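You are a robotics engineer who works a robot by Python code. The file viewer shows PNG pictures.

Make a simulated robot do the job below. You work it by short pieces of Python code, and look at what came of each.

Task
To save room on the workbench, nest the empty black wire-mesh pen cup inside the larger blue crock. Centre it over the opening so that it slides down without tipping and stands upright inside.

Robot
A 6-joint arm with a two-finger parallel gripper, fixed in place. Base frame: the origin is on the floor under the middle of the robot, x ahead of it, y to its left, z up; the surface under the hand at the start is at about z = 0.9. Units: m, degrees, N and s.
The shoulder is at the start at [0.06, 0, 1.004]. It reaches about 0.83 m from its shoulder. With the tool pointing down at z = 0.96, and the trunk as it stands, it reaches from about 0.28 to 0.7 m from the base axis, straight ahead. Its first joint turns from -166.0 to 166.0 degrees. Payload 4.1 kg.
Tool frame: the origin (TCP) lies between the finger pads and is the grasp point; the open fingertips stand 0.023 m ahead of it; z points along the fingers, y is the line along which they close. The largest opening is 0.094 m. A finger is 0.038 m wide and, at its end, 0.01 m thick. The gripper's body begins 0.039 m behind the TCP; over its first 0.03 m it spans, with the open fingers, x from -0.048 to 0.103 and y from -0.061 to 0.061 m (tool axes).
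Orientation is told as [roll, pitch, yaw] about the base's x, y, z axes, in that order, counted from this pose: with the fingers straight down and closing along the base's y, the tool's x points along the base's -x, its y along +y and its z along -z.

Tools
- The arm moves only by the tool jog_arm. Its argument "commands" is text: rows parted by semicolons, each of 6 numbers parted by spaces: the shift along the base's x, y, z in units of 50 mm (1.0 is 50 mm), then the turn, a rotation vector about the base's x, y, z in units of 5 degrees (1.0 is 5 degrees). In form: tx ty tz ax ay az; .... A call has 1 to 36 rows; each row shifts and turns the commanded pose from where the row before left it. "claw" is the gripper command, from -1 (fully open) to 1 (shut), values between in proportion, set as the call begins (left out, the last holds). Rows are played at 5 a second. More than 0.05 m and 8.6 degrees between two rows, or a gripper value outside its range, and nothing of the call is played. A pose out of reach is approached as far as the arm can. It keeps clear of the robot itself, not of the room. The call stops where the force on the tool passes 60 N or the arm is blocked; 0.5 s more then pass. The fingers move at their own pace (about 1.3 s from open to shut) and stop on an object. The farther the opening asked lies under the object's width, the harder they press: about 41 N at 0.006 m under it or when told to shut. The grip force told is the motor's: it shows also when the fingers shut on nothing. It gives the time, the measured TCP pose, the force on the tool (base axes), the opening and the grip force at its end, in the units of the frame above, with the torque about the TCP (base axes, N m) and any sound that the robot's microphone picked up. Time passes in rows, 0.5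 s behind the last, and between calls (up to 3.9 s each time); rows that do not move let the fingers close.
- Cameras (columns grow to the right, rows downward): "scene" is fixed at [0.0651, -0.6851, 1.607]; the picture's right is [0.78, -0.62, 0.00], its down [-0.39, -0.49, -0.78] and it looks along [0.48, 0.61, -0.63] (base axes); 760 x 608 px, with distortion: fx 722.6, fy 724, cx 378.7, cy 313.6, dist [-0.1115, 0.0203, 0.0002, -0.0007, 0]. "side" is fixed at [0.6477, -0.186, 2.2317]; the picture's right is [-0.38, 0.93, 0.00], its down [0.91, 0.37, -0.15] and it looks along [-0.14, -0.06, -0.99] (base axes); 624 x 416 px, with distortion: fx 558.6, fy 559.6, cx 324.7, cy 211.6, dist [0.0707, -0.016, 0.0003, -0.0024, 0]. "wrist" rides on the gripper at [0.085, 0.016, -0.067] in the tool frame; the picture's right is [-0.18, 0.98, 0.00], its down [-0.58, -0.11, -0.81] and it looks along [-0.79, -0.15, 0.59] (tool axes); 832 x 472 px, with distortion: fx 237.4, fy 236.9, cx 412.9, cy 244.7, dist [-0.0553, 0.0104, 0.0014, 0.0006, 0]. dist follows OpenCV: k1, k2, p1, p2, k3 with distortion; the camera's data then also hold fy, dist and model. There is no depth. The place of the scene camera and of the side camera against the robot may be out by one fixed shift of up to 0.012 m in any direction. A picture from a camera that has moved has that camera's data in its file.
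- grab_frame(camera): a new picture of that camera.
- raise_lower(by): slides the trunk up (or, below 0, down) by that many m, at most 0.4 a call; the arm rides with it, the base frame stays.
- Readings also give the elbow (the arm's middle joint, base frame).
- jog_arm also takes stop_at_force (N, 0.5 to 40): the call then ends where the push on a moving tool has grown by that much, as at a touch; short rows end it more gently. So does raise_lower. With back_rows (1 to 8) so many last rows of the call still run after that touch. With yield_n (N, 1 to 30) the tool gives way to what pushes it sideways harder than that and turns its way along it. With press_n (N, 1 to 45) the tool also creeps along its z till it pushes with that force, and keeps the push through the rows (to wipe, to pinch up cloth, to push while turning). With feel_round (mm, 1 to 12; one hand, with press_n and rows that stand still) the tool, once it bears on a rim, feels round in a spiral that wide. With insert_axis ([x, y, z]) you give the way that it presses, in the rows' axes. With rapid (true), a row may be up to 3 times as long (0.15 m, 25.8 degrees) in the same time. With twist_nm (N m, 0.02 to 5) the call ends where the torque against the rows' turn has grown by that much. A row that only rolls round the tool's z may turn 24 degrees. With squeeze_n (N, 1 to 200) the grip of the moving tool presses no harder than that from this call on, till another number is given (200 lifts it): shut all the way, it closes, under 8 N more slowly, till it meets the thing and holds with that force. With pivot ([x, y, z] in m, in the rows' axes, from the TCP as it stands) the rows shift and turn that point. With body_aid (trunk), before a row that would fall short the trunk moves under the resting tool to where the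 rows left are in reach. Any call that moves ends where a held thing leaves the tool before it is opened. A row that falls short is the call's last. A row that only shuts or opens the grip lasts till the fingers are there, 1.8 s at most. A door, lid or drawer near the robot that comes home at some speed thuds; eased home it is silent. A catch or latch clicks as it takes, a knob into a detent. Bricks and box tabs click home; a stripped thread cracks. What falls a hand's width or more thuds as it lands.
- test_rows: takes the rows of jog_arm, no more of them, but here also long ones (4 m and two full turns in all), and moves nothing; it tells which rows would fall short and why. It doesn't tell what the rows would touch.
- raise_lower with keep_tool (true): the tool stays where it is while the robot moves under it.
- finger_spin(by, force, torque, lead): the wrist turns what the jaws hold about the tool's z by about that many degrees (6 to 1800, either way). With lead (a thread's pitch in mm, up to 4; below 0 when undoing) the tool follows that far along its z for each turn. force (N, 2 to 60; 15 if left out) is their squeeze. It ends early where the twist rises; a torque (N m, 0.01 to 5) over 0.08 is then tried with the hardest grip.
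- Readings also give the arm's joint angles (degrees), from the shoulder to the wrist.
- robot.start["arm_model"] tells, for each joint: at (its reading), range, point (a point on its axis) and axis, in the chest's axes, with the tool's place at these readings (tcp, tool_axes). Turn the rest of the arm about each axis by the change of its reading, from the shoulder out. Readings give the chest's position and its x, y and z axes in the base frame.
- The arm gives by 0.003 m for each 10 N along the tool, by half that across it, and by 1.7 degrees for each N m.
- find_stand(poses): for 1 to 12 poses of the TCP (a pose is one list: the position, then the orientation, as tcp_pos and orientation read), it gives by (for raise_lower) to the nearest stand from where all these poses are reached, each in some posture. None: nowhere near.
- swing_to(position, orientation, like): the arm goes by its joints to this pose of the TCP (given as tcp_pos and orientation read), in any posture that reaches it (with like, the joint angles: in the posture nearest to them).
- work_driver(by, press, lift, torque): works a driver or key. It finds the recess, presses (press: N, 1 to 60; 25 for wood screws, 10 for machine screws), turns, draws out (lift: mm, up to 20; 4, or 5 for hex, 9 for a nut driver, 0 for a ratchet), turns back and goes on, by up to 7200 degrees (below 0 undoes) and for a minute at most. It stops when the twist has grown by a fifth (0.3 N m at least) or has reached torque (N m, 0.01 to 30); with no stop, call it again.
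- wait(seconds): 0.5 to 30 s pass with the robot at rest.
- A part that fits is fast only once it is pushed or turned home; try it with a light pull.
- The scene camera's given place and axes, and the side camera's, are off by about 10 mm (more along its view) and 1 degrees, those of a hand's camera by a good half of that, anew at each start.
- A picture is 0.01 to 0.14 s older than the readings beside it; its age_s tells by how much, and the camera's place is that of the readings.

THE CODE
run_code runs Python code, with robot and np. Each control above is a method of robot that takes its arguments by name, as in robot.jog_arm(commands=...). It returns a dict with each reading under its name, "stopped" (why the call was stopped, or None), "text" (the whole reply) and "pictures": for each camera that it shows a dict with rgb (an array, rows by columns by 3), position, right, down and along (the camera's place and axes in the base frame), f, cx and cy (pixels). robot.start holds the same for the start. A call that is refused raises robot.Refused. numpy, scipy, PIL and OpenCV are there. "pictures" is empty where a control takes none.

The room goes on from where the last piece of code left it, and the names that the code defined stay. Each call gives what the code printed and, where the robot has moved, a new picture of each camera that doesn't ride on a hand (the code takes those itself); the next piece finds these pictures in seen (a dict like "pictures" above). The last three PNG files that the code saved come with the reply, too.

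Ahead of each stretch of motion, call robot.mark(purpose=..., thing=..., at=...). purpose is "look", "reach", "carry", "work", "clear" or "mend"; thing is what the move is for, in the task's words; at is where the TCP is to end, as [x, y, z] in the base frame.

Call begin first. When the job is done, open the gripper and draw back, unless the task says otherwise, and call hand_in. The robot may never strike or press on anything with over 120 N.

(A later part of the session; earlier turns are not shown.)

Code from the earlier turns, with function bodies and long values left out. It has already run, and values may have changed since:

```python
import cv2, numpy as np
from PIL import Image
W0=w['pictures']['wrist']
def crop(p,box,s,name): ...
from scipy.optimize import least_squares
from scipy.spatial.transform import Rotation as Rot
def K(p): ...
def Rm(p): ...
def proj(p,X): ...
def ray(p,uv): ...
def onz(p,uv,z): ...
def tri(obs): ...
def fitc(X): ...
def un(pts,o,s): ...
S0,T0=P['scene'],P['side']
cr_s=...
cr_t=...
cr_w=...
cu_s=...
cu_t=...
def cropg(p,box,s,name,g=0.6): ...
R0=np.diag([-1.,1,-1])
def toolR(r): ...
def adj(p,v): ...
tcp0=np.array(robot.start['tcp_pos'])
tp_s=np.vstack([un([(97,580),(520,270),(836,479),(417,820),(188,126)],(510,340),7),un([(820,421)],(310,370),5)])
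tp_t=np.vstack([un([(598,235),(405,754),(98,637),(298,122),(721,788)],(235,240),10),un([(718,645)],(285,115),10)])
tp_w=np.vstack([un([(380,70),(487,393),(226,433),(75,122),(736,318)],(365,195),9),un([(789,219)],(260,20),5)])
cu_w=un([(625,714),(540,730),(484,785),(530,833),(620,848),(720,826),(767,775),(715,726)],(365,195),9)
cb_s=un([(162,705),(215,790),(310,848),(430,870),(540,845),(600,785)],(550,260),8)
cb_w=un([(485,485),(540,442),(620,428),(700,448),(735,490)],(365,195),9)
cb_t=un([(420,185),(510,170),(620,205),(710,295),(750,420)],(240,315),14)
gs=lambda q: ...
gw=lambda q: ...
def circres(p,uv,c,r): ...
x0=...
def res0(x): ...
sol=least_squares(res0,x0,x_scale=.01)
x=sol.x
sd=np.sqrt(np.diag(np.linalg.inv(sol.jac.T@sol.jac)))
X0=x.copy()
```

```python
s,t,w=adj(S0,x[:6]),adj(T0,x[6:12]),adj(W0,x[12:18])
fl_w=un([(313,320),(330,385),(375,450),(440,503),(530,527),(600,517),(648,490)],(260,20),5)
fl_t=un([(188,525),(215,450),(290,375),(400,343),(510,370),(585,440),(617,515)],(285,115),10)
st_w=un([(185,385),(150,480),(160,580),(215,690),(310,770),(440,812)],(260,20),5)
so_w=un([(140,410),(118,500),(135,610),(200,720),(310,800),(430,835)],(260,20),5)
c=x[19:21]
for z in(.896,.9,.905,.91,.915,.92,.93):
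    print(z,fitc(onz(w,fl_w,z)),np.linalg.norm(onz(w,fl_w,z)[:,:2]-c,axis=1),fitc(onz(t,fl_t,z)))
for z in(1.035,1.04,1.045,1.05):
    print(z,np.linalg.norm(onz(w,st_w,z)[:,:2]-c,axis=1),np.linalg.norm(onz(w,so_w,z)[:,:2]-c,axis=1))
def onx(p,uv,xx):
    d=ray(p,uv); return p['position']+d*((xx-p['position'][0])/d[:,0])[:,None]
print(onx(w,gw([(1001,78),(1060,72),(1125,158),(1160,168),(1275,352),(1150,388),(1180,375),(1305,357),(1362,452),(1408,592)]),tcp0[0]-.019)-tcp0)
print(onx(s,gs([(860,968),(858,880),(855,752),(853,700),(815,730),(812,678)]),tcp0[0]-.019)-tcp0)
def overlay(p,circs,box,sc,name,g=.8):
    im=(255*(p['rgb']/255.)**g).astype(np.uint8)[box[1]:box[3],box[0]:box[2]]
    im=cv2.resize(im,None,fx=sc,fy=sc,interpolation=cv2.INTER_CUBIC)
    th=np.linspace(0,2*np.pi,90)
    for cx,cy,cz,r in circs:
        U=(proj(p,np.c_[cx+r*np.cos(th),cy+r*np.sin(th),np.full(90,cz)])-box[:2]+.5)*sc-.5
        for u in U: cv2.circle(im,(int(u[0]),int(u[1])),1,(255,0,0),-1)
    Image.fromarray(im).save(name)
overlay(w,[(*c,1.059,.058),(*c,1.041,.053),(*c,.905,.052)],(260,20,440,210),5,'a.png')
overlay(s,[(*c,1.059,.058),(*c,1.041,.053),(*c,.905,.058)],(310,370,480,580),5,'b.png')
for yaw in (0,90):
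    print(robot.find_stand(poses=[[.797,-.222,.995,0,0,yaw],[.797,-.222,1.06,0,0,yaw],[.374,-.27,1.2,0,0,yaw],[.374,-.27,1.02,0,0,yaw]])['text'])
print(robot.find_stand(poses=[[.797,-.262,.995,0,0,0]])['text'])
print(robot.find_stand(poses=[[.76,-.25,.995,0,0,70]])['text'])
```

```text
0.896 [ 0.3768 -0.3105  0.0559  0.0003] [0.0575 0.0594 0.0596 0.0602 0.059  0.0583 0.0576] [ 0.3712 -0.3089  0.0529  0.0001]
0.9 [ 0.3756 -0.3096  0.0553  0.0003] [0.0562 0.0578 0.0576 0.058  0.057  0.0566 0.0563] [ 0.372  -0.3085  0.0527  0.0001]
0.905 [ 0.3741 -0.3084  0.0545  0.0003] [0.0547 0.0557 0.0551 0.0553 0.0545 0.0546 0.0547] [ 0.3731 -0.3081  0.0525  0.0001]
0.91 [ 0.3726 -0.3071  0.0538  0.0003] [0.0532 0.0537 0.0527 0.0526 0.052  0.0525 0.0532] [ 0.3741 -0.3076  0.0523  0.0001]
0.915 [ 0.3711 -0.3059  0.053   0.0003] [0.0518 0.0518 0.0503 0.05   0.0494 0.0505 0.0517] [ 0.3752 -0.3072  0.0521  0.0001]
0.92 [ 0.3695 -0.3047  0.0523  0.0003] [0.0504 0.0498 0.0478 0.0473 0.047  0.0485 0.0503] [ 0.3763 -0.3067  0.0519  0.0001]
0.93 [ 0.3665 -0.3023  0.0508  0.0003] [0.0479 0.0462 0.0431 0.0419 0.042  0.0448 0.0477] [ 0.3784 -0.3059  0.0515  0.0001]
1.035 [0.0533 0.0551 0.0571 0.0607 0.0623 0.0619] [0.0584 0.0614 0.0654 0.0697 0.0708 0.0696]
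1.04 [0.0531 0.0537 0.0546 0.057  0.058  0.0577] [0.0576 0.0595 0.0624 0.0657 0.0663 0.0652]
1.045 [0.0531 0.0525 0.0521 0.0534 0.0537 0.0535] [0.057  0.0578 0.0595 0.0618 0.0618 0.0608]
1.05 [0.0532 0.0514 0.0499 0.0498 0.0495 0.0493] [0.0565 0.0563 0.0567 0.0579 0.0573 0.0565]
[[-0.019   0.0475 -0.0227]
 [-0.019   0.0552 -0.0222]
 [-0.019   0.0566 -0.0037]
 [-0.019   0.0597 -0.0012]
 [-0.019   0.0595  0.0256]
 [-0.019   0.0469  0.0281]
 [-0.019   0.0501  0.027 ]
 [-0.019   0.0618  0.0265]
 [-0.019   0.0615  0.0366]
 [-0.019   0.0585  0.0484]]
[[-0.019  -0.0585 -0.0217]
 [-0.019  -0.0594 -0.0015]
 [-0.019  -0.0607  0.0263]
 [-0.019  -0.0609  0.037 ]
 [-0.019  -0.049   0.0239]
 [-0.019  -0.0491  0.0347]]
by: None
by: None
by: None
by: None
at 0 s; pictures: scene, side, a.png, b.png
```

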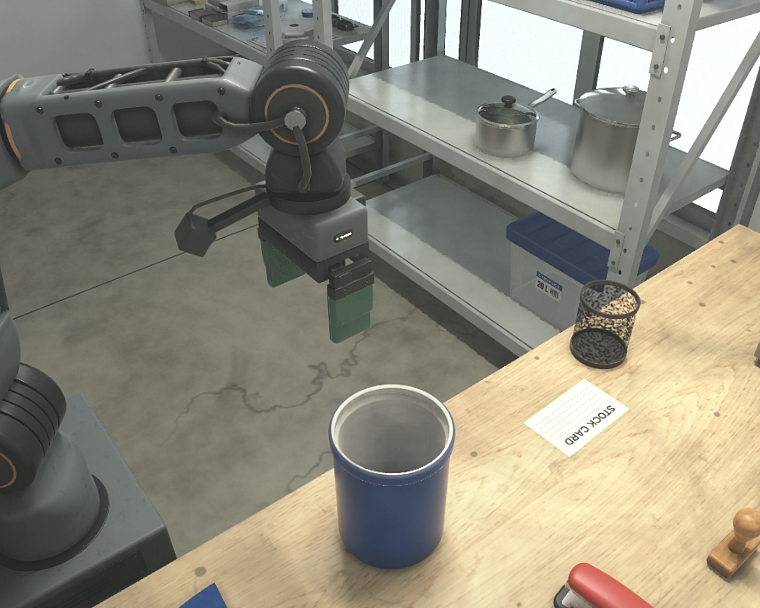

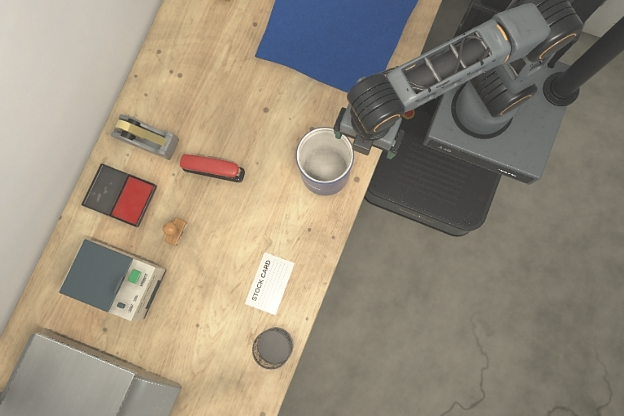

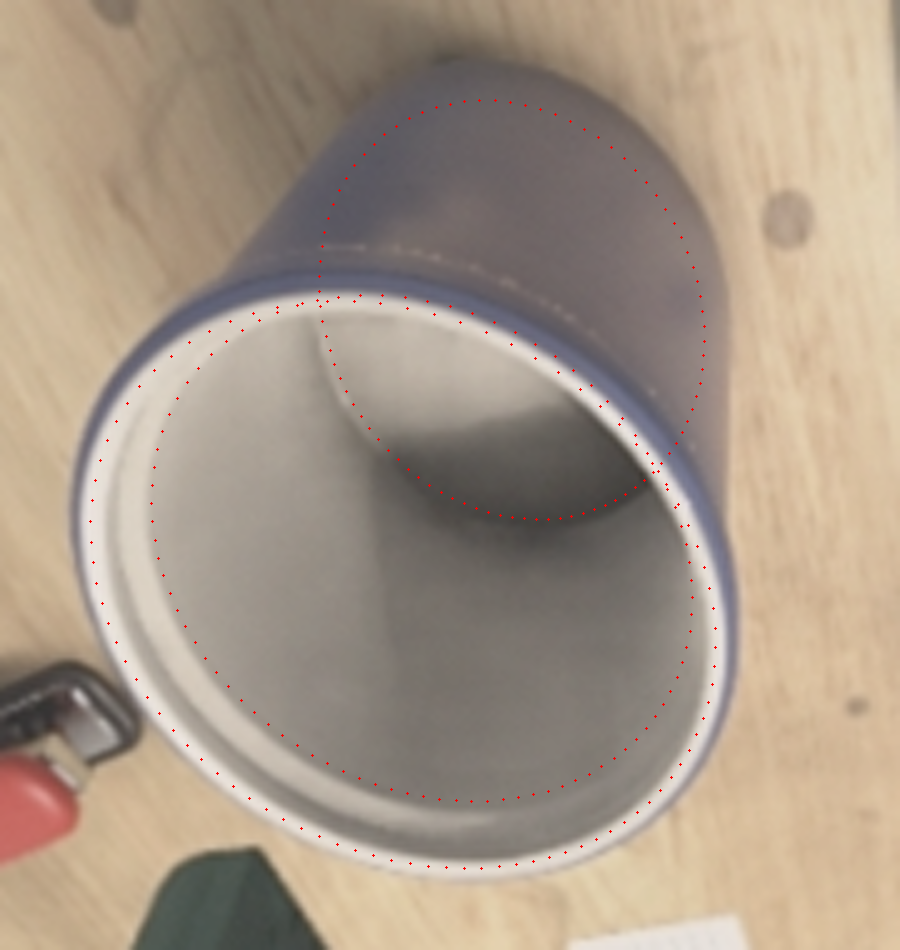

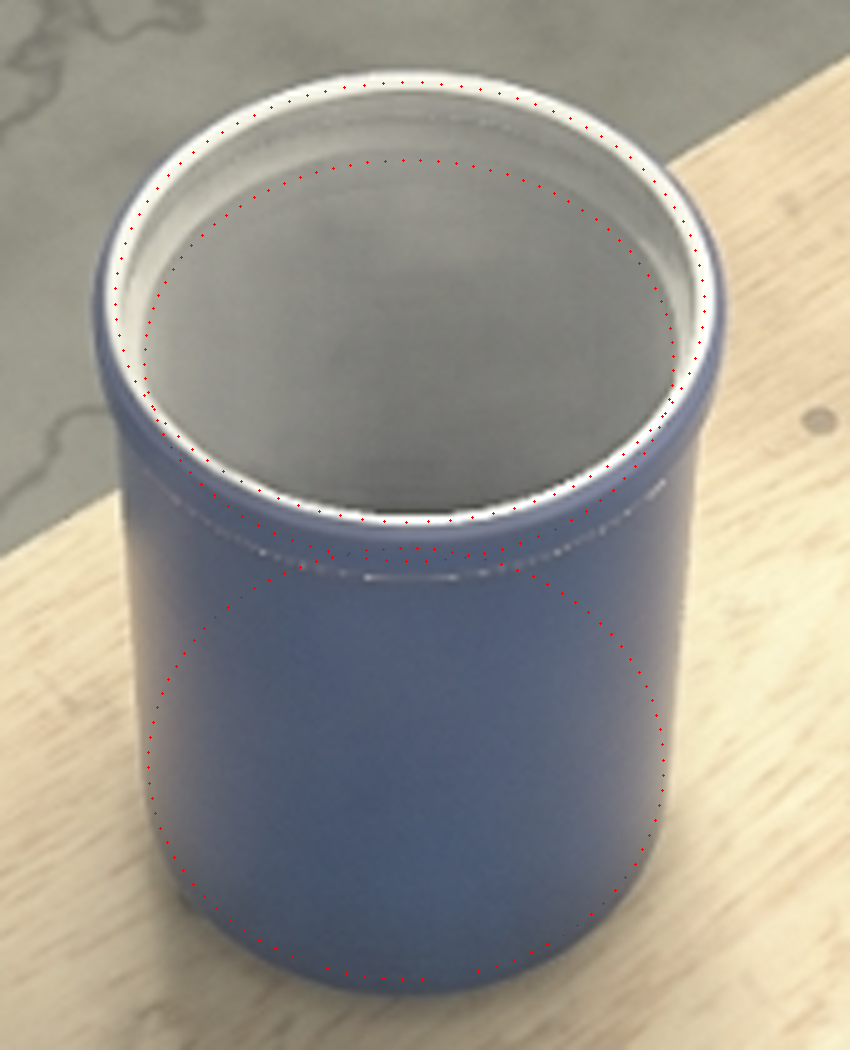

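```python
from scipy.interpolate import CubicSpline
def Rof(pitch,yaw): return Rot.from_euler('xyz',[0,pitch,yaw],degrees=True).as_matrix()@R0
def bez(pts,u):
    pts=[np.array(p,float) for p in pts]
    while len(pts)>1: pts=[(1-u)*a+u*b for a,b in zip(pts[:-1],pts[1:])]
    return pts[0]
def mkrows(ctrl,Ra,Rb,n,rot=(0,1)):
    uu=np.linspace(0,1,400);C=np.array([bez(ctrl,u) for u in uu]);L=np.r_[0,np.cumsum(np.linalg.norm(np.diff(C,axis=0),axis=1))]
    tt=np.linspace(0,1,n+1);e=tt*tt*(3-2*tt)
    Pp=np.array([np.interp(e*L[-1],L,C[:,i]) for i in range(3)]).T
    rv=Rot.from_matrix(Rb@Ra.T).as_rotvec(degrees=True)
    f=np.clip((e-rot[0])/(rot[1]-rot[0]),0,1)
    rows=np.c_[np.diff(Pp,axis=0)/.05,np.diff(f)[:,None]*rv/5]
    return rows,Pp
def txt(rows): return '; '.join(' '.join('%.4f'%v for v in r) for r in rows)
TH=55
cup=np.array([.7966,-.2624,.9925]); crock=np.array([.3739,-.3077,1.0595])
az=lambda p:np.degrees(np.arctan2(p[1],p[0]-.06))
Rg=Rof(-TH,az(cup)); Rc=Rof(-TH,az(crock))
corner=np.array([.019,0,.023])
G=cup+[0,0,-.014]-Rg@corner
er=np.array([np.cos(np.radians(az(cup))),np.sin(np.radians(az(cup))),0])
PG=G-.035*er+[0,0,.045]
Cdn=crock+[0,0,-.008]-Rc@corner; Cup_=Cdn+[0,0,.115]
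r1,p1=mkrows([tcp0,[.6,-.22,1.2],PG],toolR(robot.start),Rg,16)
r2,_=mkrows([PG,G],Rg,Rg,2)
r3,p3=mkrows([G,G+[-.02,0,.12],[.65,-.27,1.22],Cup_],Rg,Rc,14,(.2,1))
r4,_=mkrows([Cup_,Cdn],Rc,Rc,3)
print(G,PG,Cdn,np.linalg.norm(r1[:,:3],axis=1).max(),np.linalg.norm(r1[:,3:],axis=1).max()*5)
print(robot.test_rows(commands=txt(np.vstack([r1,r2,r3,r4])))['text'])
```

```text
[ 0.7891 -0.2597  1.0073] [ 0.7561 -0.248   1.0523] [ 0.3682 -0.3021  1.0803] 0.838861624945239 5.427405817971575
every row is in reach
at 0 s; pictures: scene, side
```

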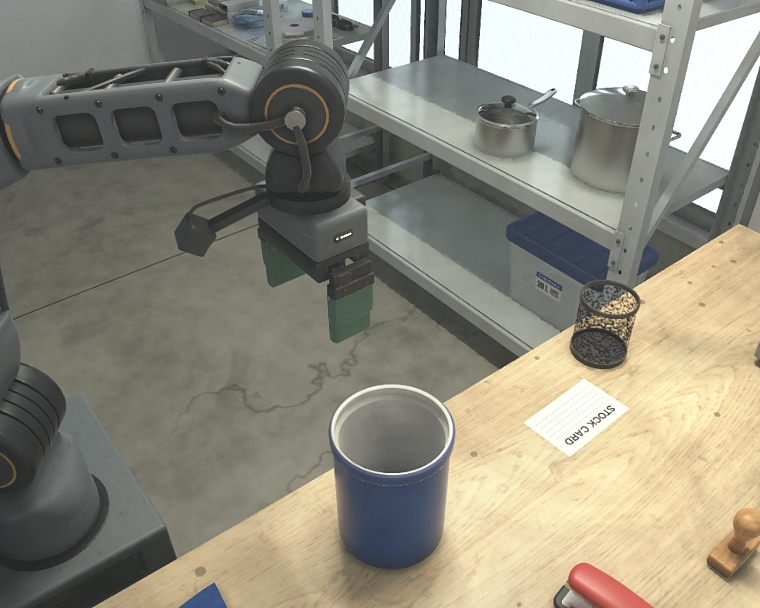

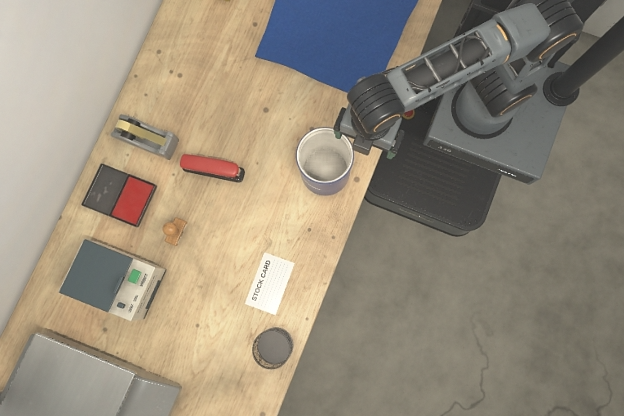

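```python
robot.mark(purpose='reach',thing='black wire-mesh pen cup',at=[float(v) for v in G])
r=robot.jog_arm(commands=txt(r1),claw=-1)
print(r['text']); rA=r
W1=robot.grab_frame(camera='wrist')['pictures']['wrist']
S1=robot.grab_frame(camera='scene')['pictures']['scene']
T1=robot.grab_frame(camera='side')['pictures']['side']
cropg(W1,(260,0,600,260),4,'a.png',.8)
cropg(S1,(490,170,670,380),5,'b.png',.8)
cropg(T1,(230,285,330,385),9,'c.png',.8)
```

```text
time_s: 3.7
tcp_pos: [0.7533, -0.2471, 1.0543]
orientation: [-0.1, -55.2, -19.1]
contact_force: [0.0, 0.3, -1.0]
wrist_torque: [-0.04, 0.0, -0.02]
finger_gap: 0.094
grasp_force: 0.1
joint angles: [19.7, 47.4, 0.0, 54.4, 0.6, 23.1, -0.9]
elbow: [0.2997, -0.0839, 1.1884]
joints allow a turn about the tool's z of: [170.0, -170.0]
trunk travel left (down, up): [-0.434, 0.156]
chest position: [0.0002, -0.0004, 1.0045]
chest axes: [[1.0, 0.0, -0.0001], [0.0, 1.0, 0.0], [0.0001, 0.0, 1.0]]
at 4 s; pictures: scene, side, a.png, b.png, c.png
```

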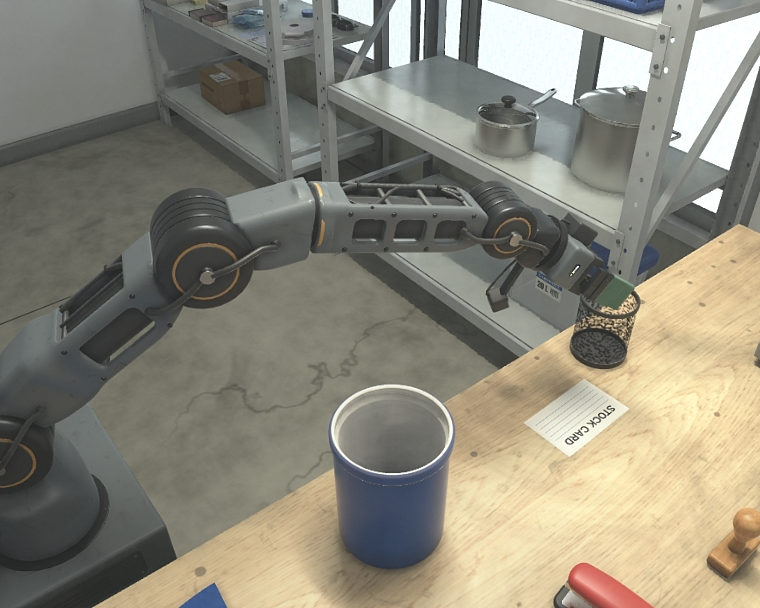

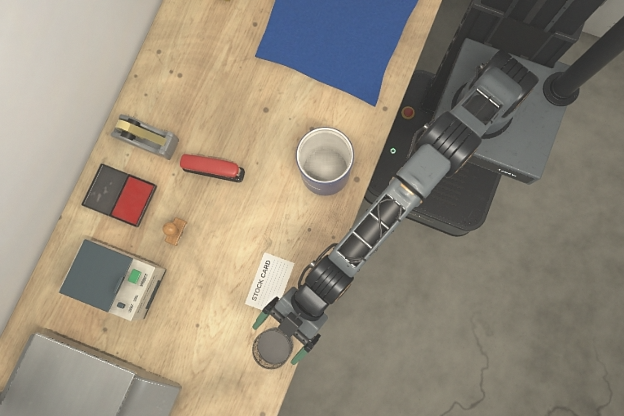

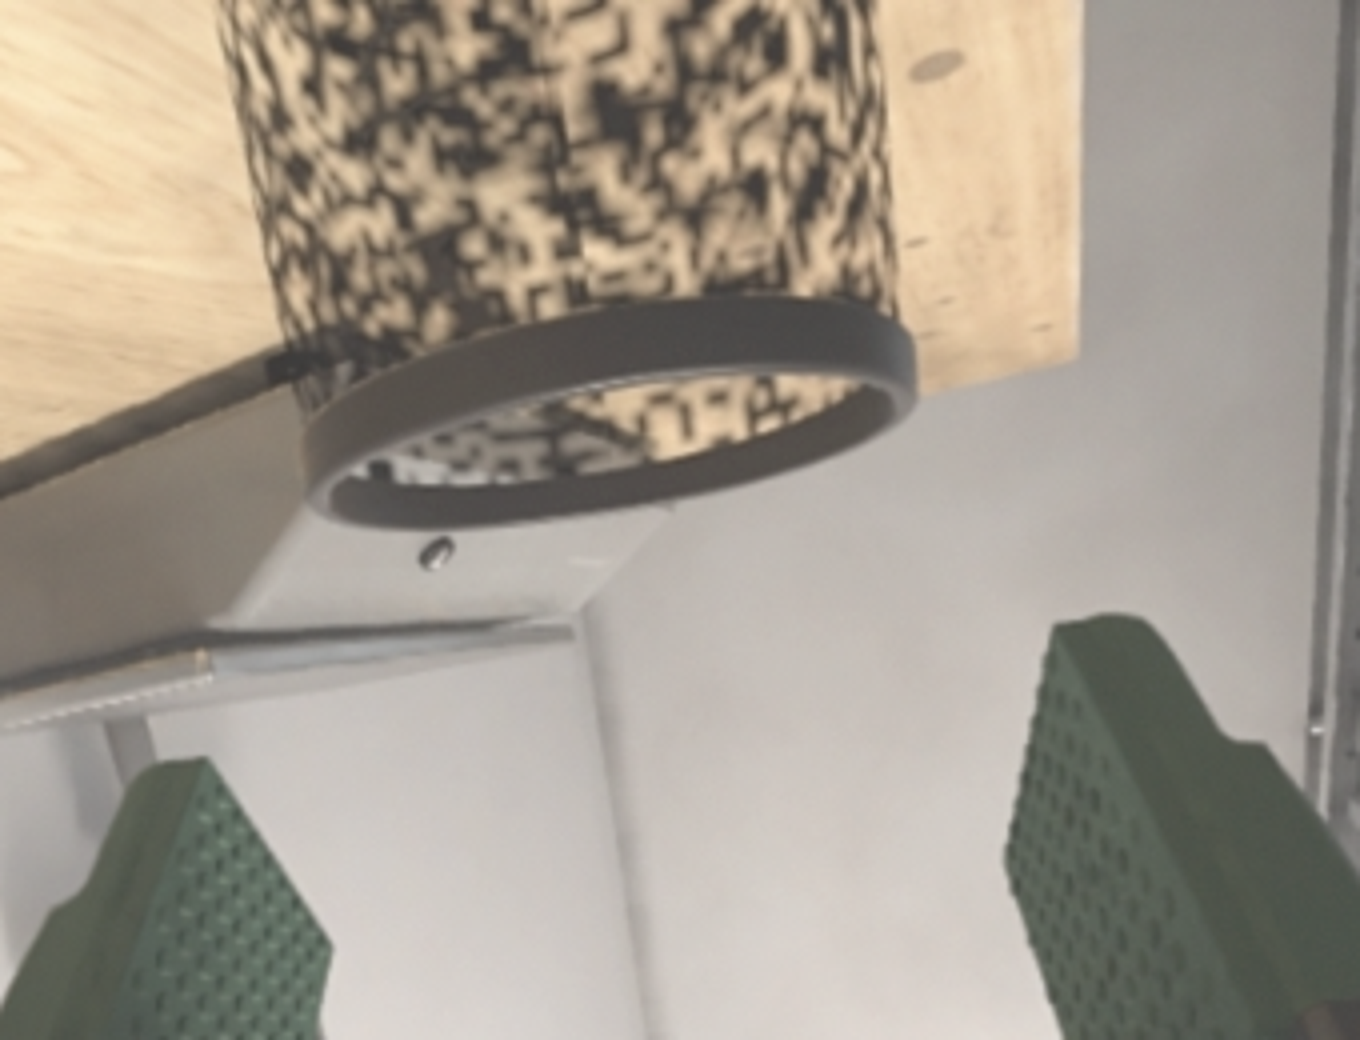

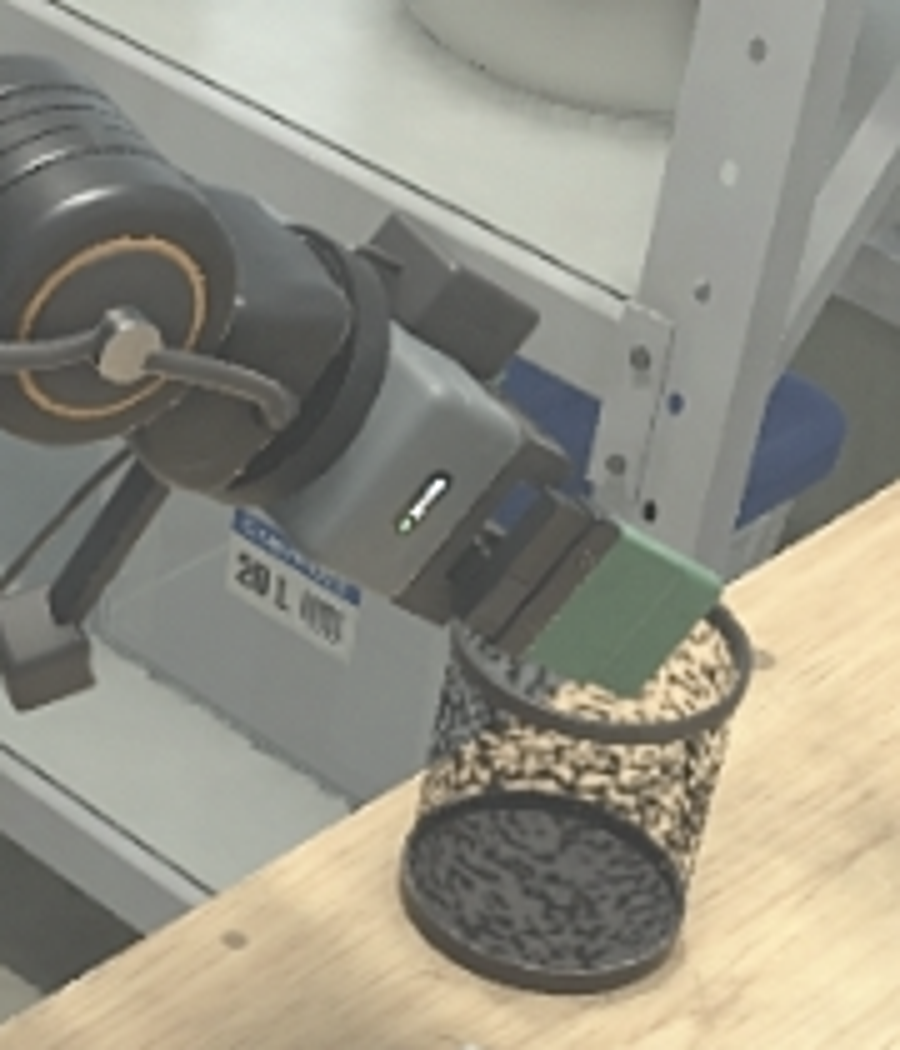

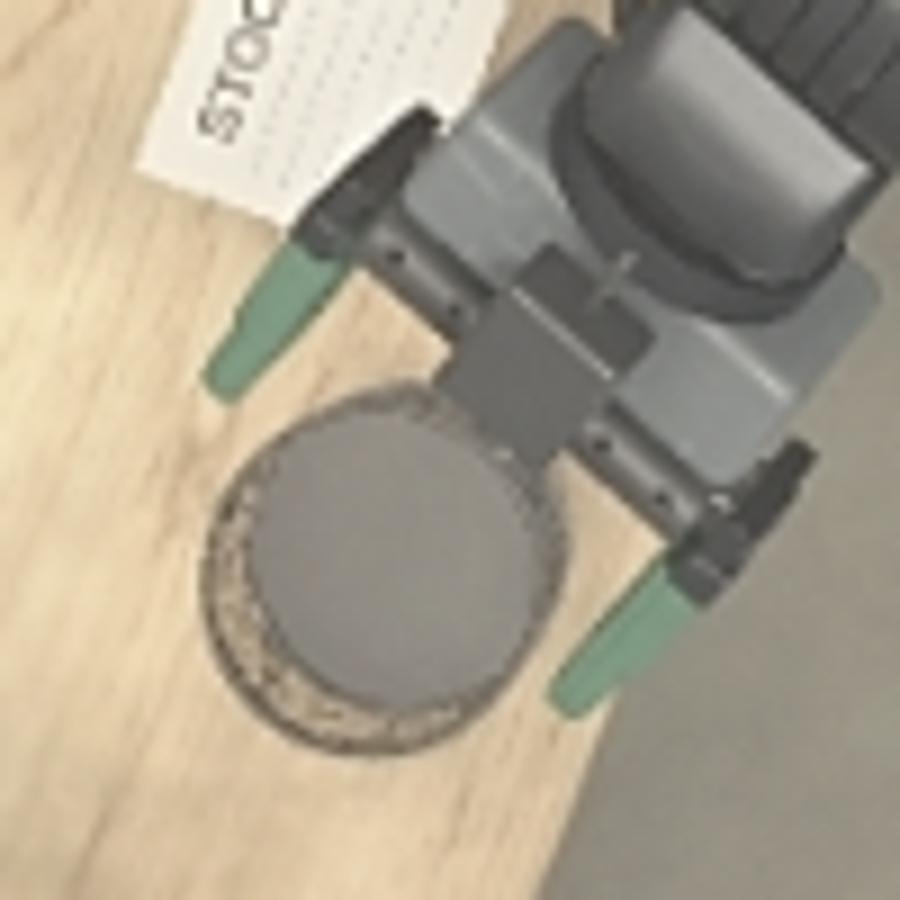

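```python
g=robot.grab_frame(camera='wrist');print(g.keys())
W1b=g['pictures']['wrist']
# tool pose from wrist camera pose
Rt0=toolR(robot.start)
def orth(R):
    U,_,V=np.linalg.svd(R);return U@V
Ct=Rt0.T@(W0['position']-tcp0); CR=orth(Rm(W0))@Rt0
def tool_of(p):
    R=orth(Rm(p)).T@CR
    return p['position']-R@Ct,R
def eul(R): return Rot.from_matrix(R@R0.T).as_euler('xyz',degrees=True)
print(Ct)
for p in (W1,W1b):
    a,b=tool_of(p);print(a,eul(b))
cropg(W1b,(320,50,510,150),7,'a.png',.7)
cropg(seen['scene'],(550,240,650,340),10,'b.png',.7)
cropg(seen['side'],(230,285,330,385),9,'c.png',.8)
S1,T1=seen['scene'],seen['side']
```

```text
dict_keys(['stopped', 'text', 'taken', 'pictures'])
[ 0.0852  0.0174 -0.0669]
[ 0.7531 -0.2485  1.0534] [ -0.1202 -55.0221 -19.3054]
[ 0.7531 -0.2485  1.0534] [ -0.1202 -55.0221 -19.3054]
at 4 s; pictures: a.png, b.png, c.png
```

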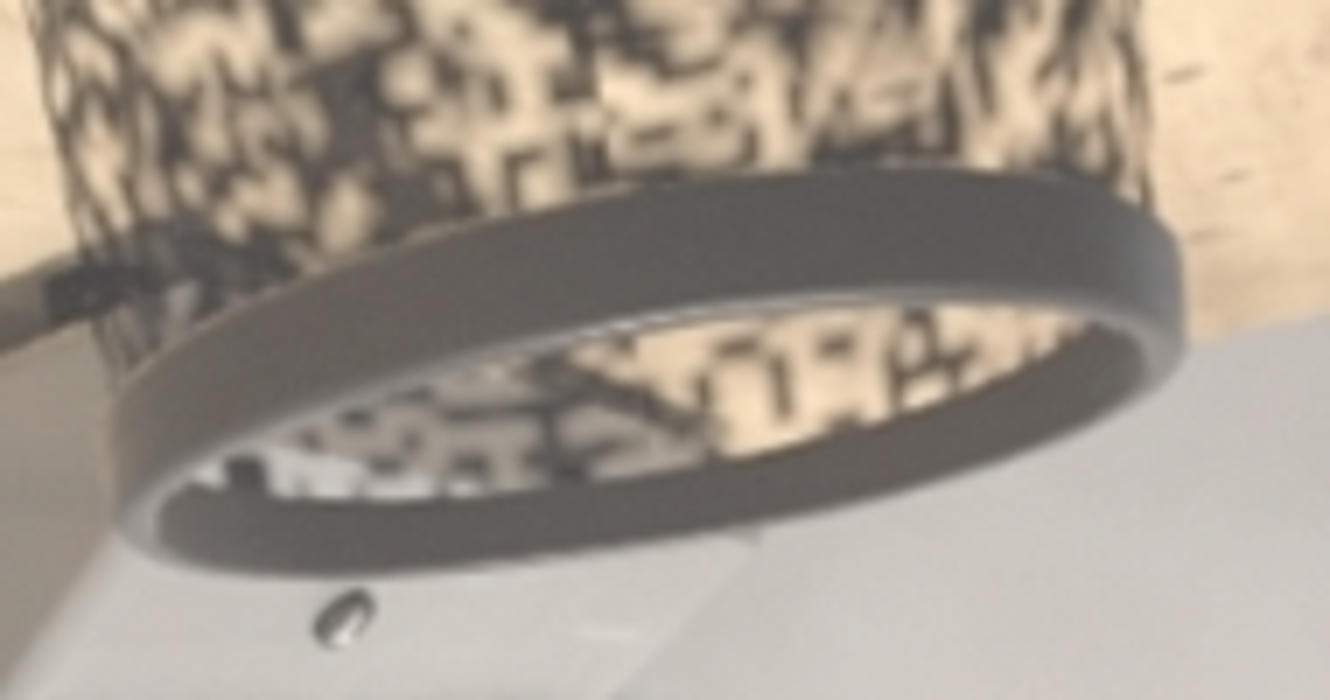

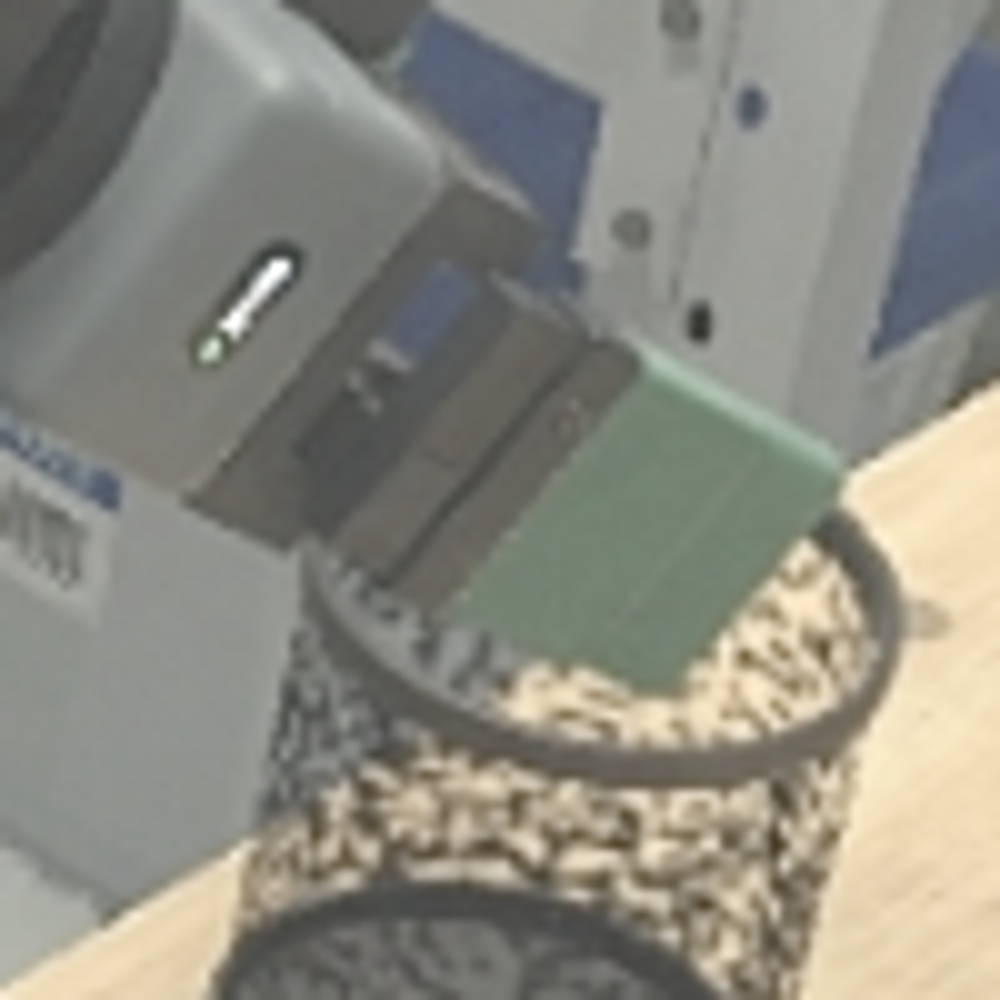

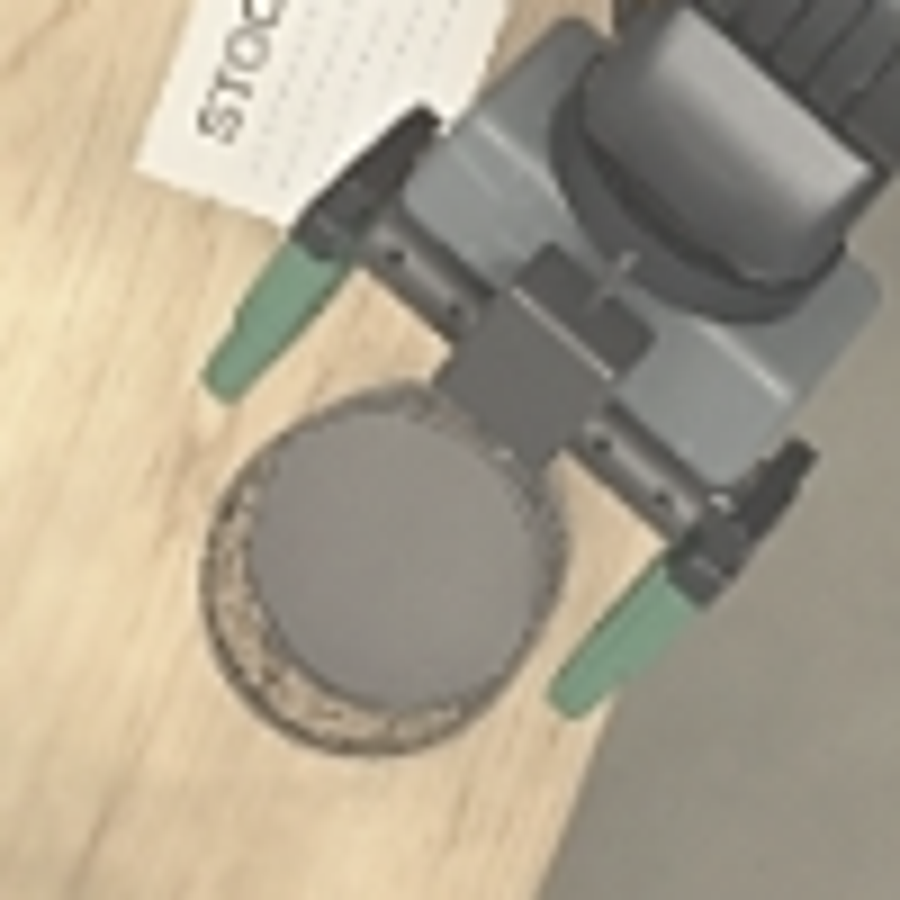

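```python
w1=lambda q:un(q,(320,50),7)
top1=w1([(116,530),(170,565),(300,577),(500,567),(700,540),(900,492),(1080,422),(1160,375),(1186,335)])
low1=w1([(125,392),(220,322),(400,245),(600,195),(800,168),(1000,170),(1120,200),(1175,238)])
tcp1=np.array([.7532,-.2471,1.0539]);Rt1=toolR({'orientation':[-.1,-55.1,-19.2]})
kn_s=un([(922,620)],(550,240),10);kn_w=un([(936,66)],(260,0),4)
def res1(x):
    r=[res0(x[:45])]
    s,t=adj(S0,x[:6]),adj(T0,x[6:12])
    w=adj(W1,x[12:18]+x[45:51]);r+= [x[45:48]/.001,x[48:51]/.002]
    cu=x[23:27];a,b,z1,z2,fw=x[28:33];ro,zt,zl=x[51:54]
    r.append(circres(w,top1,[cu[0],cu[1],zt],ro-.0003)/.5);r.append(circres(w,low1,[cu[0],cu[1],zl],ro)/.5)
    r.append([(ro-cu[3]-.0018)/.0005,((zt+zl)/2-cu[2])/.001])
    T=lambda q:tcp1+x[56:59]+np.array(q)@Rt1.T
    r.append(x[56:59]/.0006)
    r.append((proj(w,T([[a,-b,-z1],[a,b,-z1],[a,-b,-z2],[a,b,-z2],[fw,-.047,.023],[-fw,-.047,.023],[fw,.047,.023],[-fw,.047,.023]]))-gw([(178,543),(1235,457),(100,757),(1357,715),(363,180),(459,322),(1001,78),(963,265)])).ravel()/1.5)
    r.append((proj(s,T([[a,-b,-z2],[a,-b,-z1],[-a,-b,-z2],[fw,-.056,.023],[-fw,-.056,.023]]))-un([(183,500),(283,552),(455,177),(672,700),(838,490)],(550,240),10)).ravel()/.8)
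    r.append((proj(t,T([[-fw,-.0515,.023],[-fw,.0515,.023]]))-un([(215,397),(558,713)],(230,285),9)).ravel()/.5)
    kn=[x[54],x[55],x[18]]
    r.append((proj(s,kn)-kn_s).ravel()/.6);r.append((proj(w,kn)-kn_w).ravel()/.6)
    return np.concatenate(r)
x1=np.r_[X0,np.zeros(6),.0413,.994,.987,onz(s,kn_s,.896)[0,:2],0,0,0]
sol=least_squares(res1,x1,x_scale=.01);x=sol.x;sd=np.sqrt(np.diag(np.linalg.inv(sol.jac.T@sol.jac)))
print(sol.cost*2,len(sol.fun))
for n,sl in dict(scene=slice(0,6),side=slice(6,12),wrist=slice(12,18),zt=slice(18,19),crock=slice(19,23),cup=slice(23,28),grip=slice(28,33),dw=slice(45,51),rim=slice(51,54),dt=slice(56,59)).items(): print(n,x[sl],sd[sl])
print(sol.fun[-18:]);X1=x.copy()
```

```text
101.32945425772033 226
scene [ 0.0032  0.0125  0.0142 -0.0051  0.011   0.0008] [0.0018 0.0018 0.0021 0.0025 0.0024 0.0022]
side [-0.0044 -0.0003  0.0143  0.005   0.0039 -0.0079] [0.0042 0.0051 0.0024 0.0041 0.0034 0.0019]
wrist [-0.005  -0.0001  0.0059 -0.0041 -0.0086 -0.0054] [0.0002 0.0004 0.0005 0.0016 0.0014 0.0019]
zt [0.8988] [0.001]
crock [ 0.3743 -0.3072  1.0595  0.0579] [0.0004 0.0004 0.0007 0.0002]
cup [ 0.7945 -0.2609  0.9927  0.0392  0.04  ] [0.0008 0.0006 0.0008 0.0002 0.0004]
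grip [0.0257 0.0463 0.0389 0.0571 0.0185] [0.0004 0.0004 0.0004 0.0004 0.0003]
dw [ 0.0008  0.0002 -0.0004 -0.0016  0.0016 -0.0009] [0.0005 0.0005 0.0005 0.0016 0.0018 0.0017]
rim [0.0405 0.9961 0.9904] [0.0002 0.0006 0.0006]
dt [-0.0002 -0.0005 -0.0004] [0.0005 0.0005 0.0005]
[ 1.1348  1.0864  0.1844  0.1713  0.5369  0.0939 -1.7179 -0.2134  1.1214 -1.9603  0.3403 -0.1534 -0.2239 -1.3042 -0.7654 -1.1825 -0.6093  0.1743]
at 4 s; pictures: none, as the robot has not moved
```

```python
cup=np.array([.7945,-.2607,.996]); crock=np.array([.3743,-.3072,1.060])
G=cup+[0,0,-.0135]-Rg@corner
rows,_=mkrows([tcp1,tcp1+.026*er+[0,0,-.018],G],Rg,Rg,6)
robot.mark(purpose='reach',thing='black wire-mesh pen cup',at=[float(v) for v in G])
r=robot.jog_arm(commands=txt(rows))
print(G);print(r['text']); rB=r
W2=robot.grab_frame(camera='wrist')['pictures']['wrist']
a,b=tool_of(W2);print(a,eul(b))
overlay(adj(W2,X1[12:18]),[(*cup,.0405),(*cup[:2],.9904,.0405)],(260,60,600,300),4,'a.png')
```

```text
[ 0.787  -0.258   1.0113]
time_s: 5.3
tcp_pos: [0.7879, -0.2582, 1.0102]
orientation: [-0.2, -55.1, -19.1]
contact_force: [-0.1, 0.2, 0.1]
wrist_torque: [0.0, -0.04, 0.03]
finger_gap: 0.094
grasp_force: 0.1
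joint angles: [19.5, 60.5, 0.0, 38.2, 0.2, 26.2, -0.4]
elbow: [0.3331, -0.0961, 1.1272]
joints allow a turn about the tool's z of: [170.0, -170.0]
trunk travel left (down, up): [-0.434, 0.156]
chest position: [0.0001, -0.0004, 1.0045]
chest axes: [[1.0, 0.0, 0.0], [0.0, 1.0, -0.0001], [0.0, 0.0001, 1.0]]
[ 0.7883 -0.2591  1.0101] [ -0.1589 -55.0021 -19.2489]
at 5 s; pictures: scene, side, a.png
```

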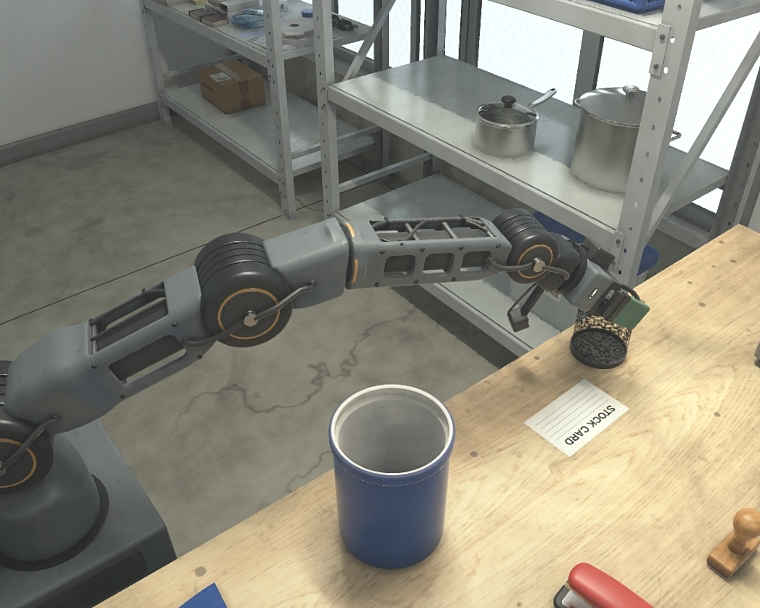

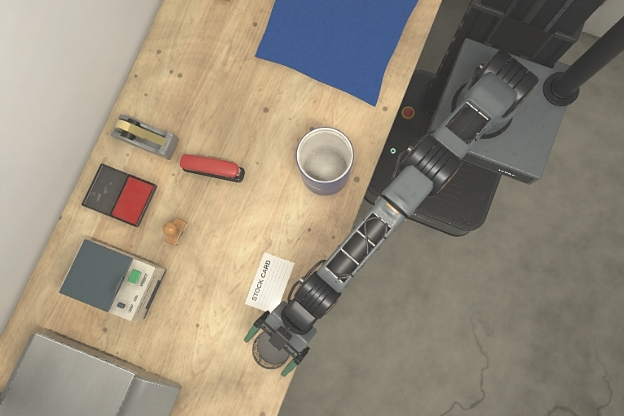

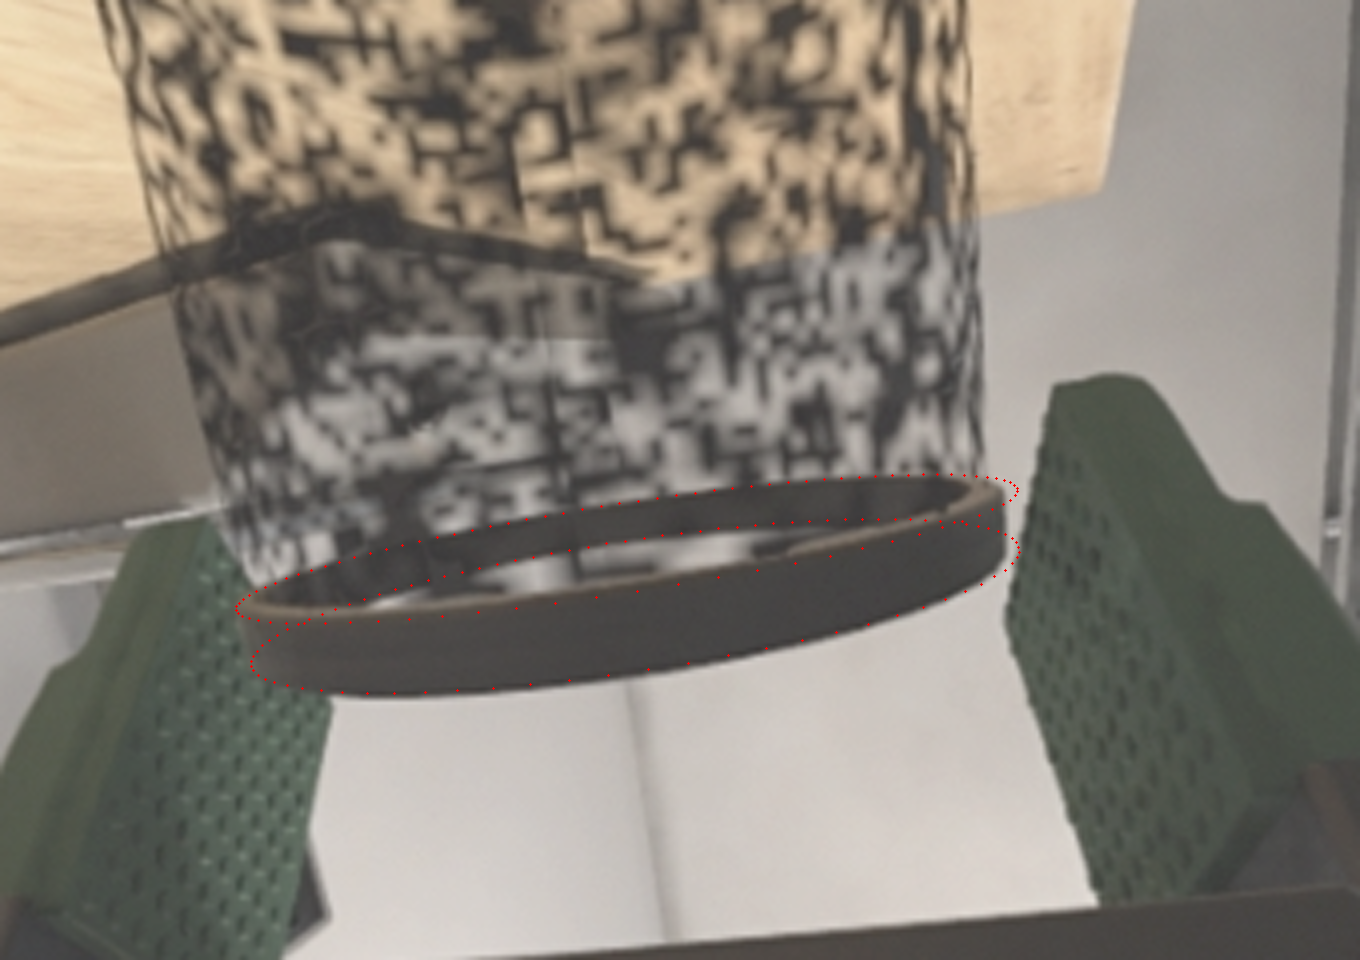

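```python
r=robot.jog_arm(commands='0 0 0 0 0 0',claw=1,squeeze_n=14)
print(r['text']); rC=r
W3=robot.grab_frame(camera='wrist')['pictures']['wrist']
overlay(adj(W3,X1[12:18]),[(*cup,.0405),(*cup[:2],.9904,.0405)],(260,60,600,300),4,'a.png')
```

```text
time_s: 7.2
tcp_pos: [0.788, -0.2581, 1.0102]
orientation: [-0.3, -55.1, -19.1]
contact_force: [-0.1, -0.2, 0.8]
mean force: [0.09, 0.12, 0.02]
wrist_torque: [0.03, 0.03, -0.04]
finger_gap: 0.0778
grasp_force: 12.5
joint angles: [19.5, 60.5, 0.0, 38.2, 0.2, 26.2, -0.4]
elbow: [0.3331, -0.0961, 1.1272]
joints allow a turn about the tool's z of: [170.0, -170.0]
trunk travel left (down, up): [-0.434, 0.156]
chest position: [0.0001, -0.0004, 1.0045]
chest axes: [[1.0, 0.0, 0.0], [0.0, 1.0, 0.0], [0.0, 0.0, 1.0]]
at 7 s; pictures: scene, side, a.png
```

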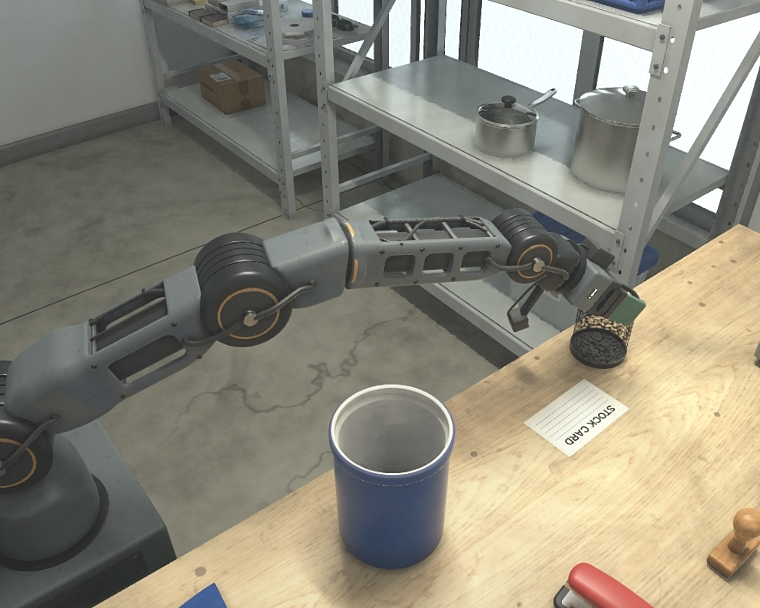

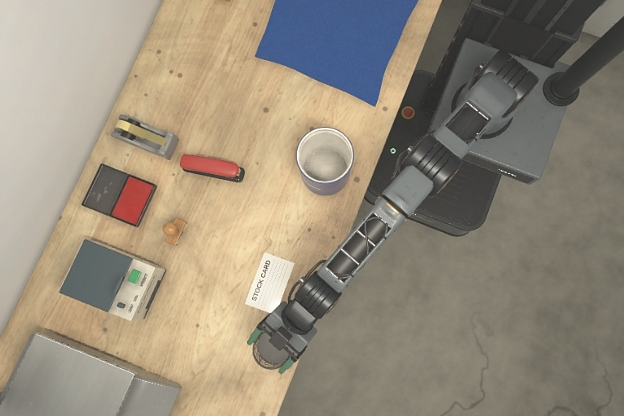

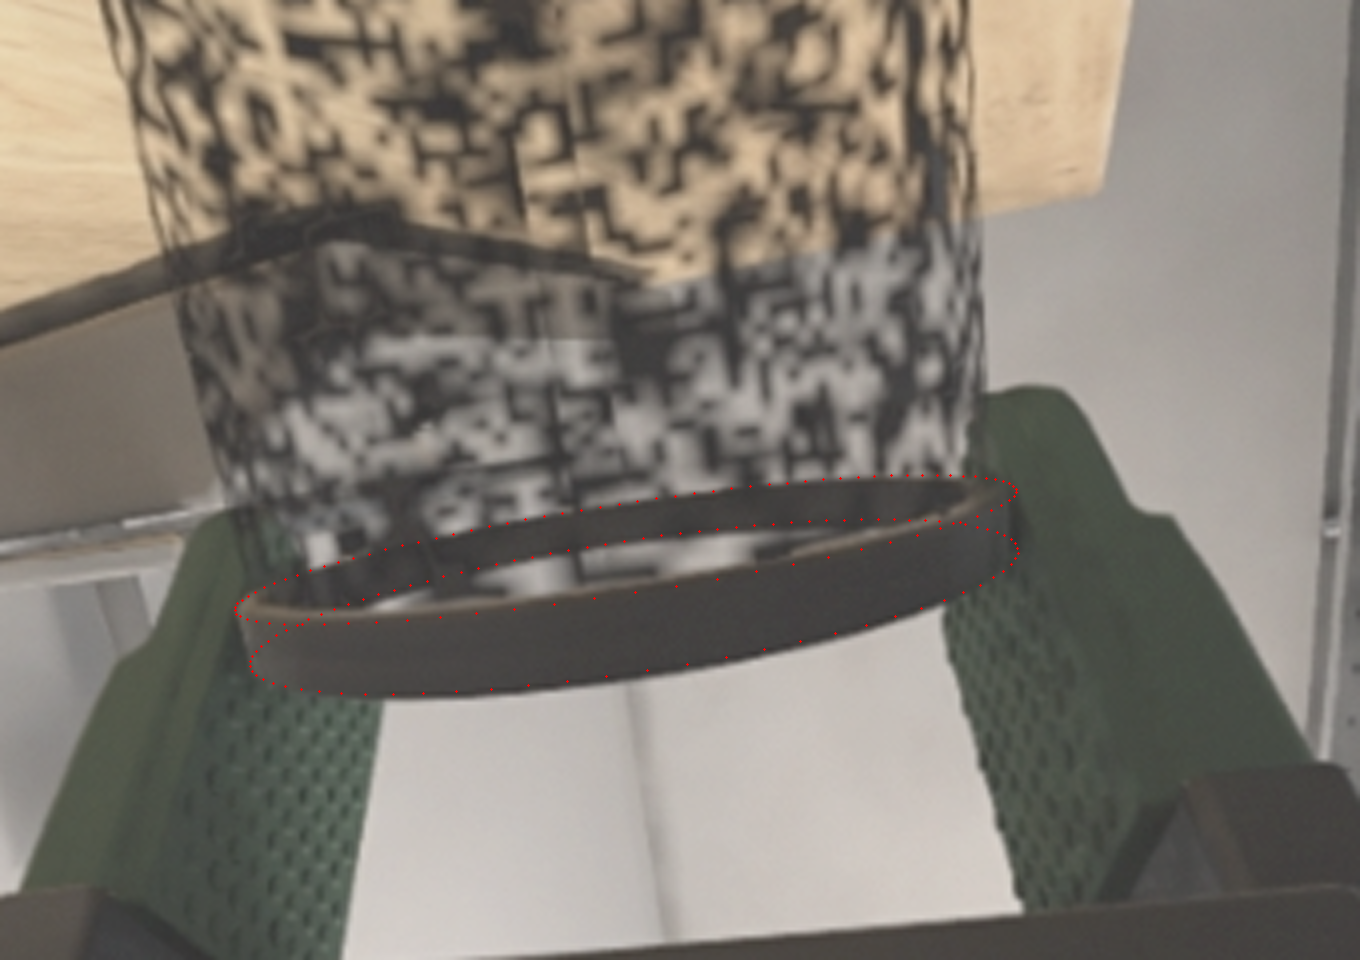

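```python
tcpC=np.array(rC['tcp_pos']);RtC=toolR(rC)
top_t=RtC.T@(np.array([.7948,-.2606,.9962])-tcpC); bot_t=RtC.T@(np.array([.7948,-.2606,.899])-tcpC)
dR=Rot.from_euler('z',az(crock)+19.3,degrees=True).as_matrix()
Rc=dR@RtC
H=crock+[0,0,.02]-Rc@bot_t
rows,pp=mkrows([tcpC,tcpC+[-.015,.005,.14],[.62,-.28,1.24],H],RtC,Rc,20,(.1,1))
print(H,np.linalg.norm(rows[:,:3],axis=1).max());print(pp[10:])
tr=robot.test_rows(commands=txt(rows))['text'];print(tr)
assert 'every row' in tr
robot.mark(purpose='carry',thing='black wire-mesh pen cup',at=[float(v) for v in H])
r=robot.jog_arm(commands=txt(rows));print(r['text']);rD=r
W4=robot.grab_frame(camera='wrist')['pictures']['wrist']
Image.fromarray(W4['rgb']).save('a.png')
```

```text
[ 0.3692 -0.3021  1.1912] 0.7722879411852314
[[ 0.6238 -0.2752  1.188 ]
 [ 0.5865 -0.2797  1.197 ]
 [ 0.5492 -0.284   1.2022]
 [ 0.5132 -0.2879  1.2044]
 [ 0.4794 -0.2915  1.2043]
 [ 0.4488 -0.2946  1.2024]
 [ 0.422  -0.2972  1.1996]
 [ 0.4    -0.2993  1.1966]
 [ 0.3834 -0.3008  1.1938]
 [ 0.3729 -0.3017  1.1919]
 [ 0.3692 -0.3021  1.1912]]
every row is in reach
time_s: 11.5
tcp_pos: [0.3707, -0.3028, 1.1901]
orientation: [0.0, -55.0, -44.6]
contact_force: [0.0, -0.5, -2.6]
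wrist_torque: [0.04, 0.04, -0.02]
finger_gap: 0.0778
grasp_force: 11.9
joint angles: [44.1, -15.5, 0.0, 115.6, -1.2, 24.7, 1.5]
elbow: [0.024, 0.0344, 1.3143]
joints allow a turn about the tool's z of: [170.0, -170.0]
trunk travel left (down, up): [-0.434, 0.156]
chest position: [0.0001, -0.0004, 1.0045]
chest axes: [[1.0, 0.0, 0.0], [0.0, 1.0, 0.0], [0.0, 0.0, 1.0]]
at 12 s; pictures: scene, side, a.png
```

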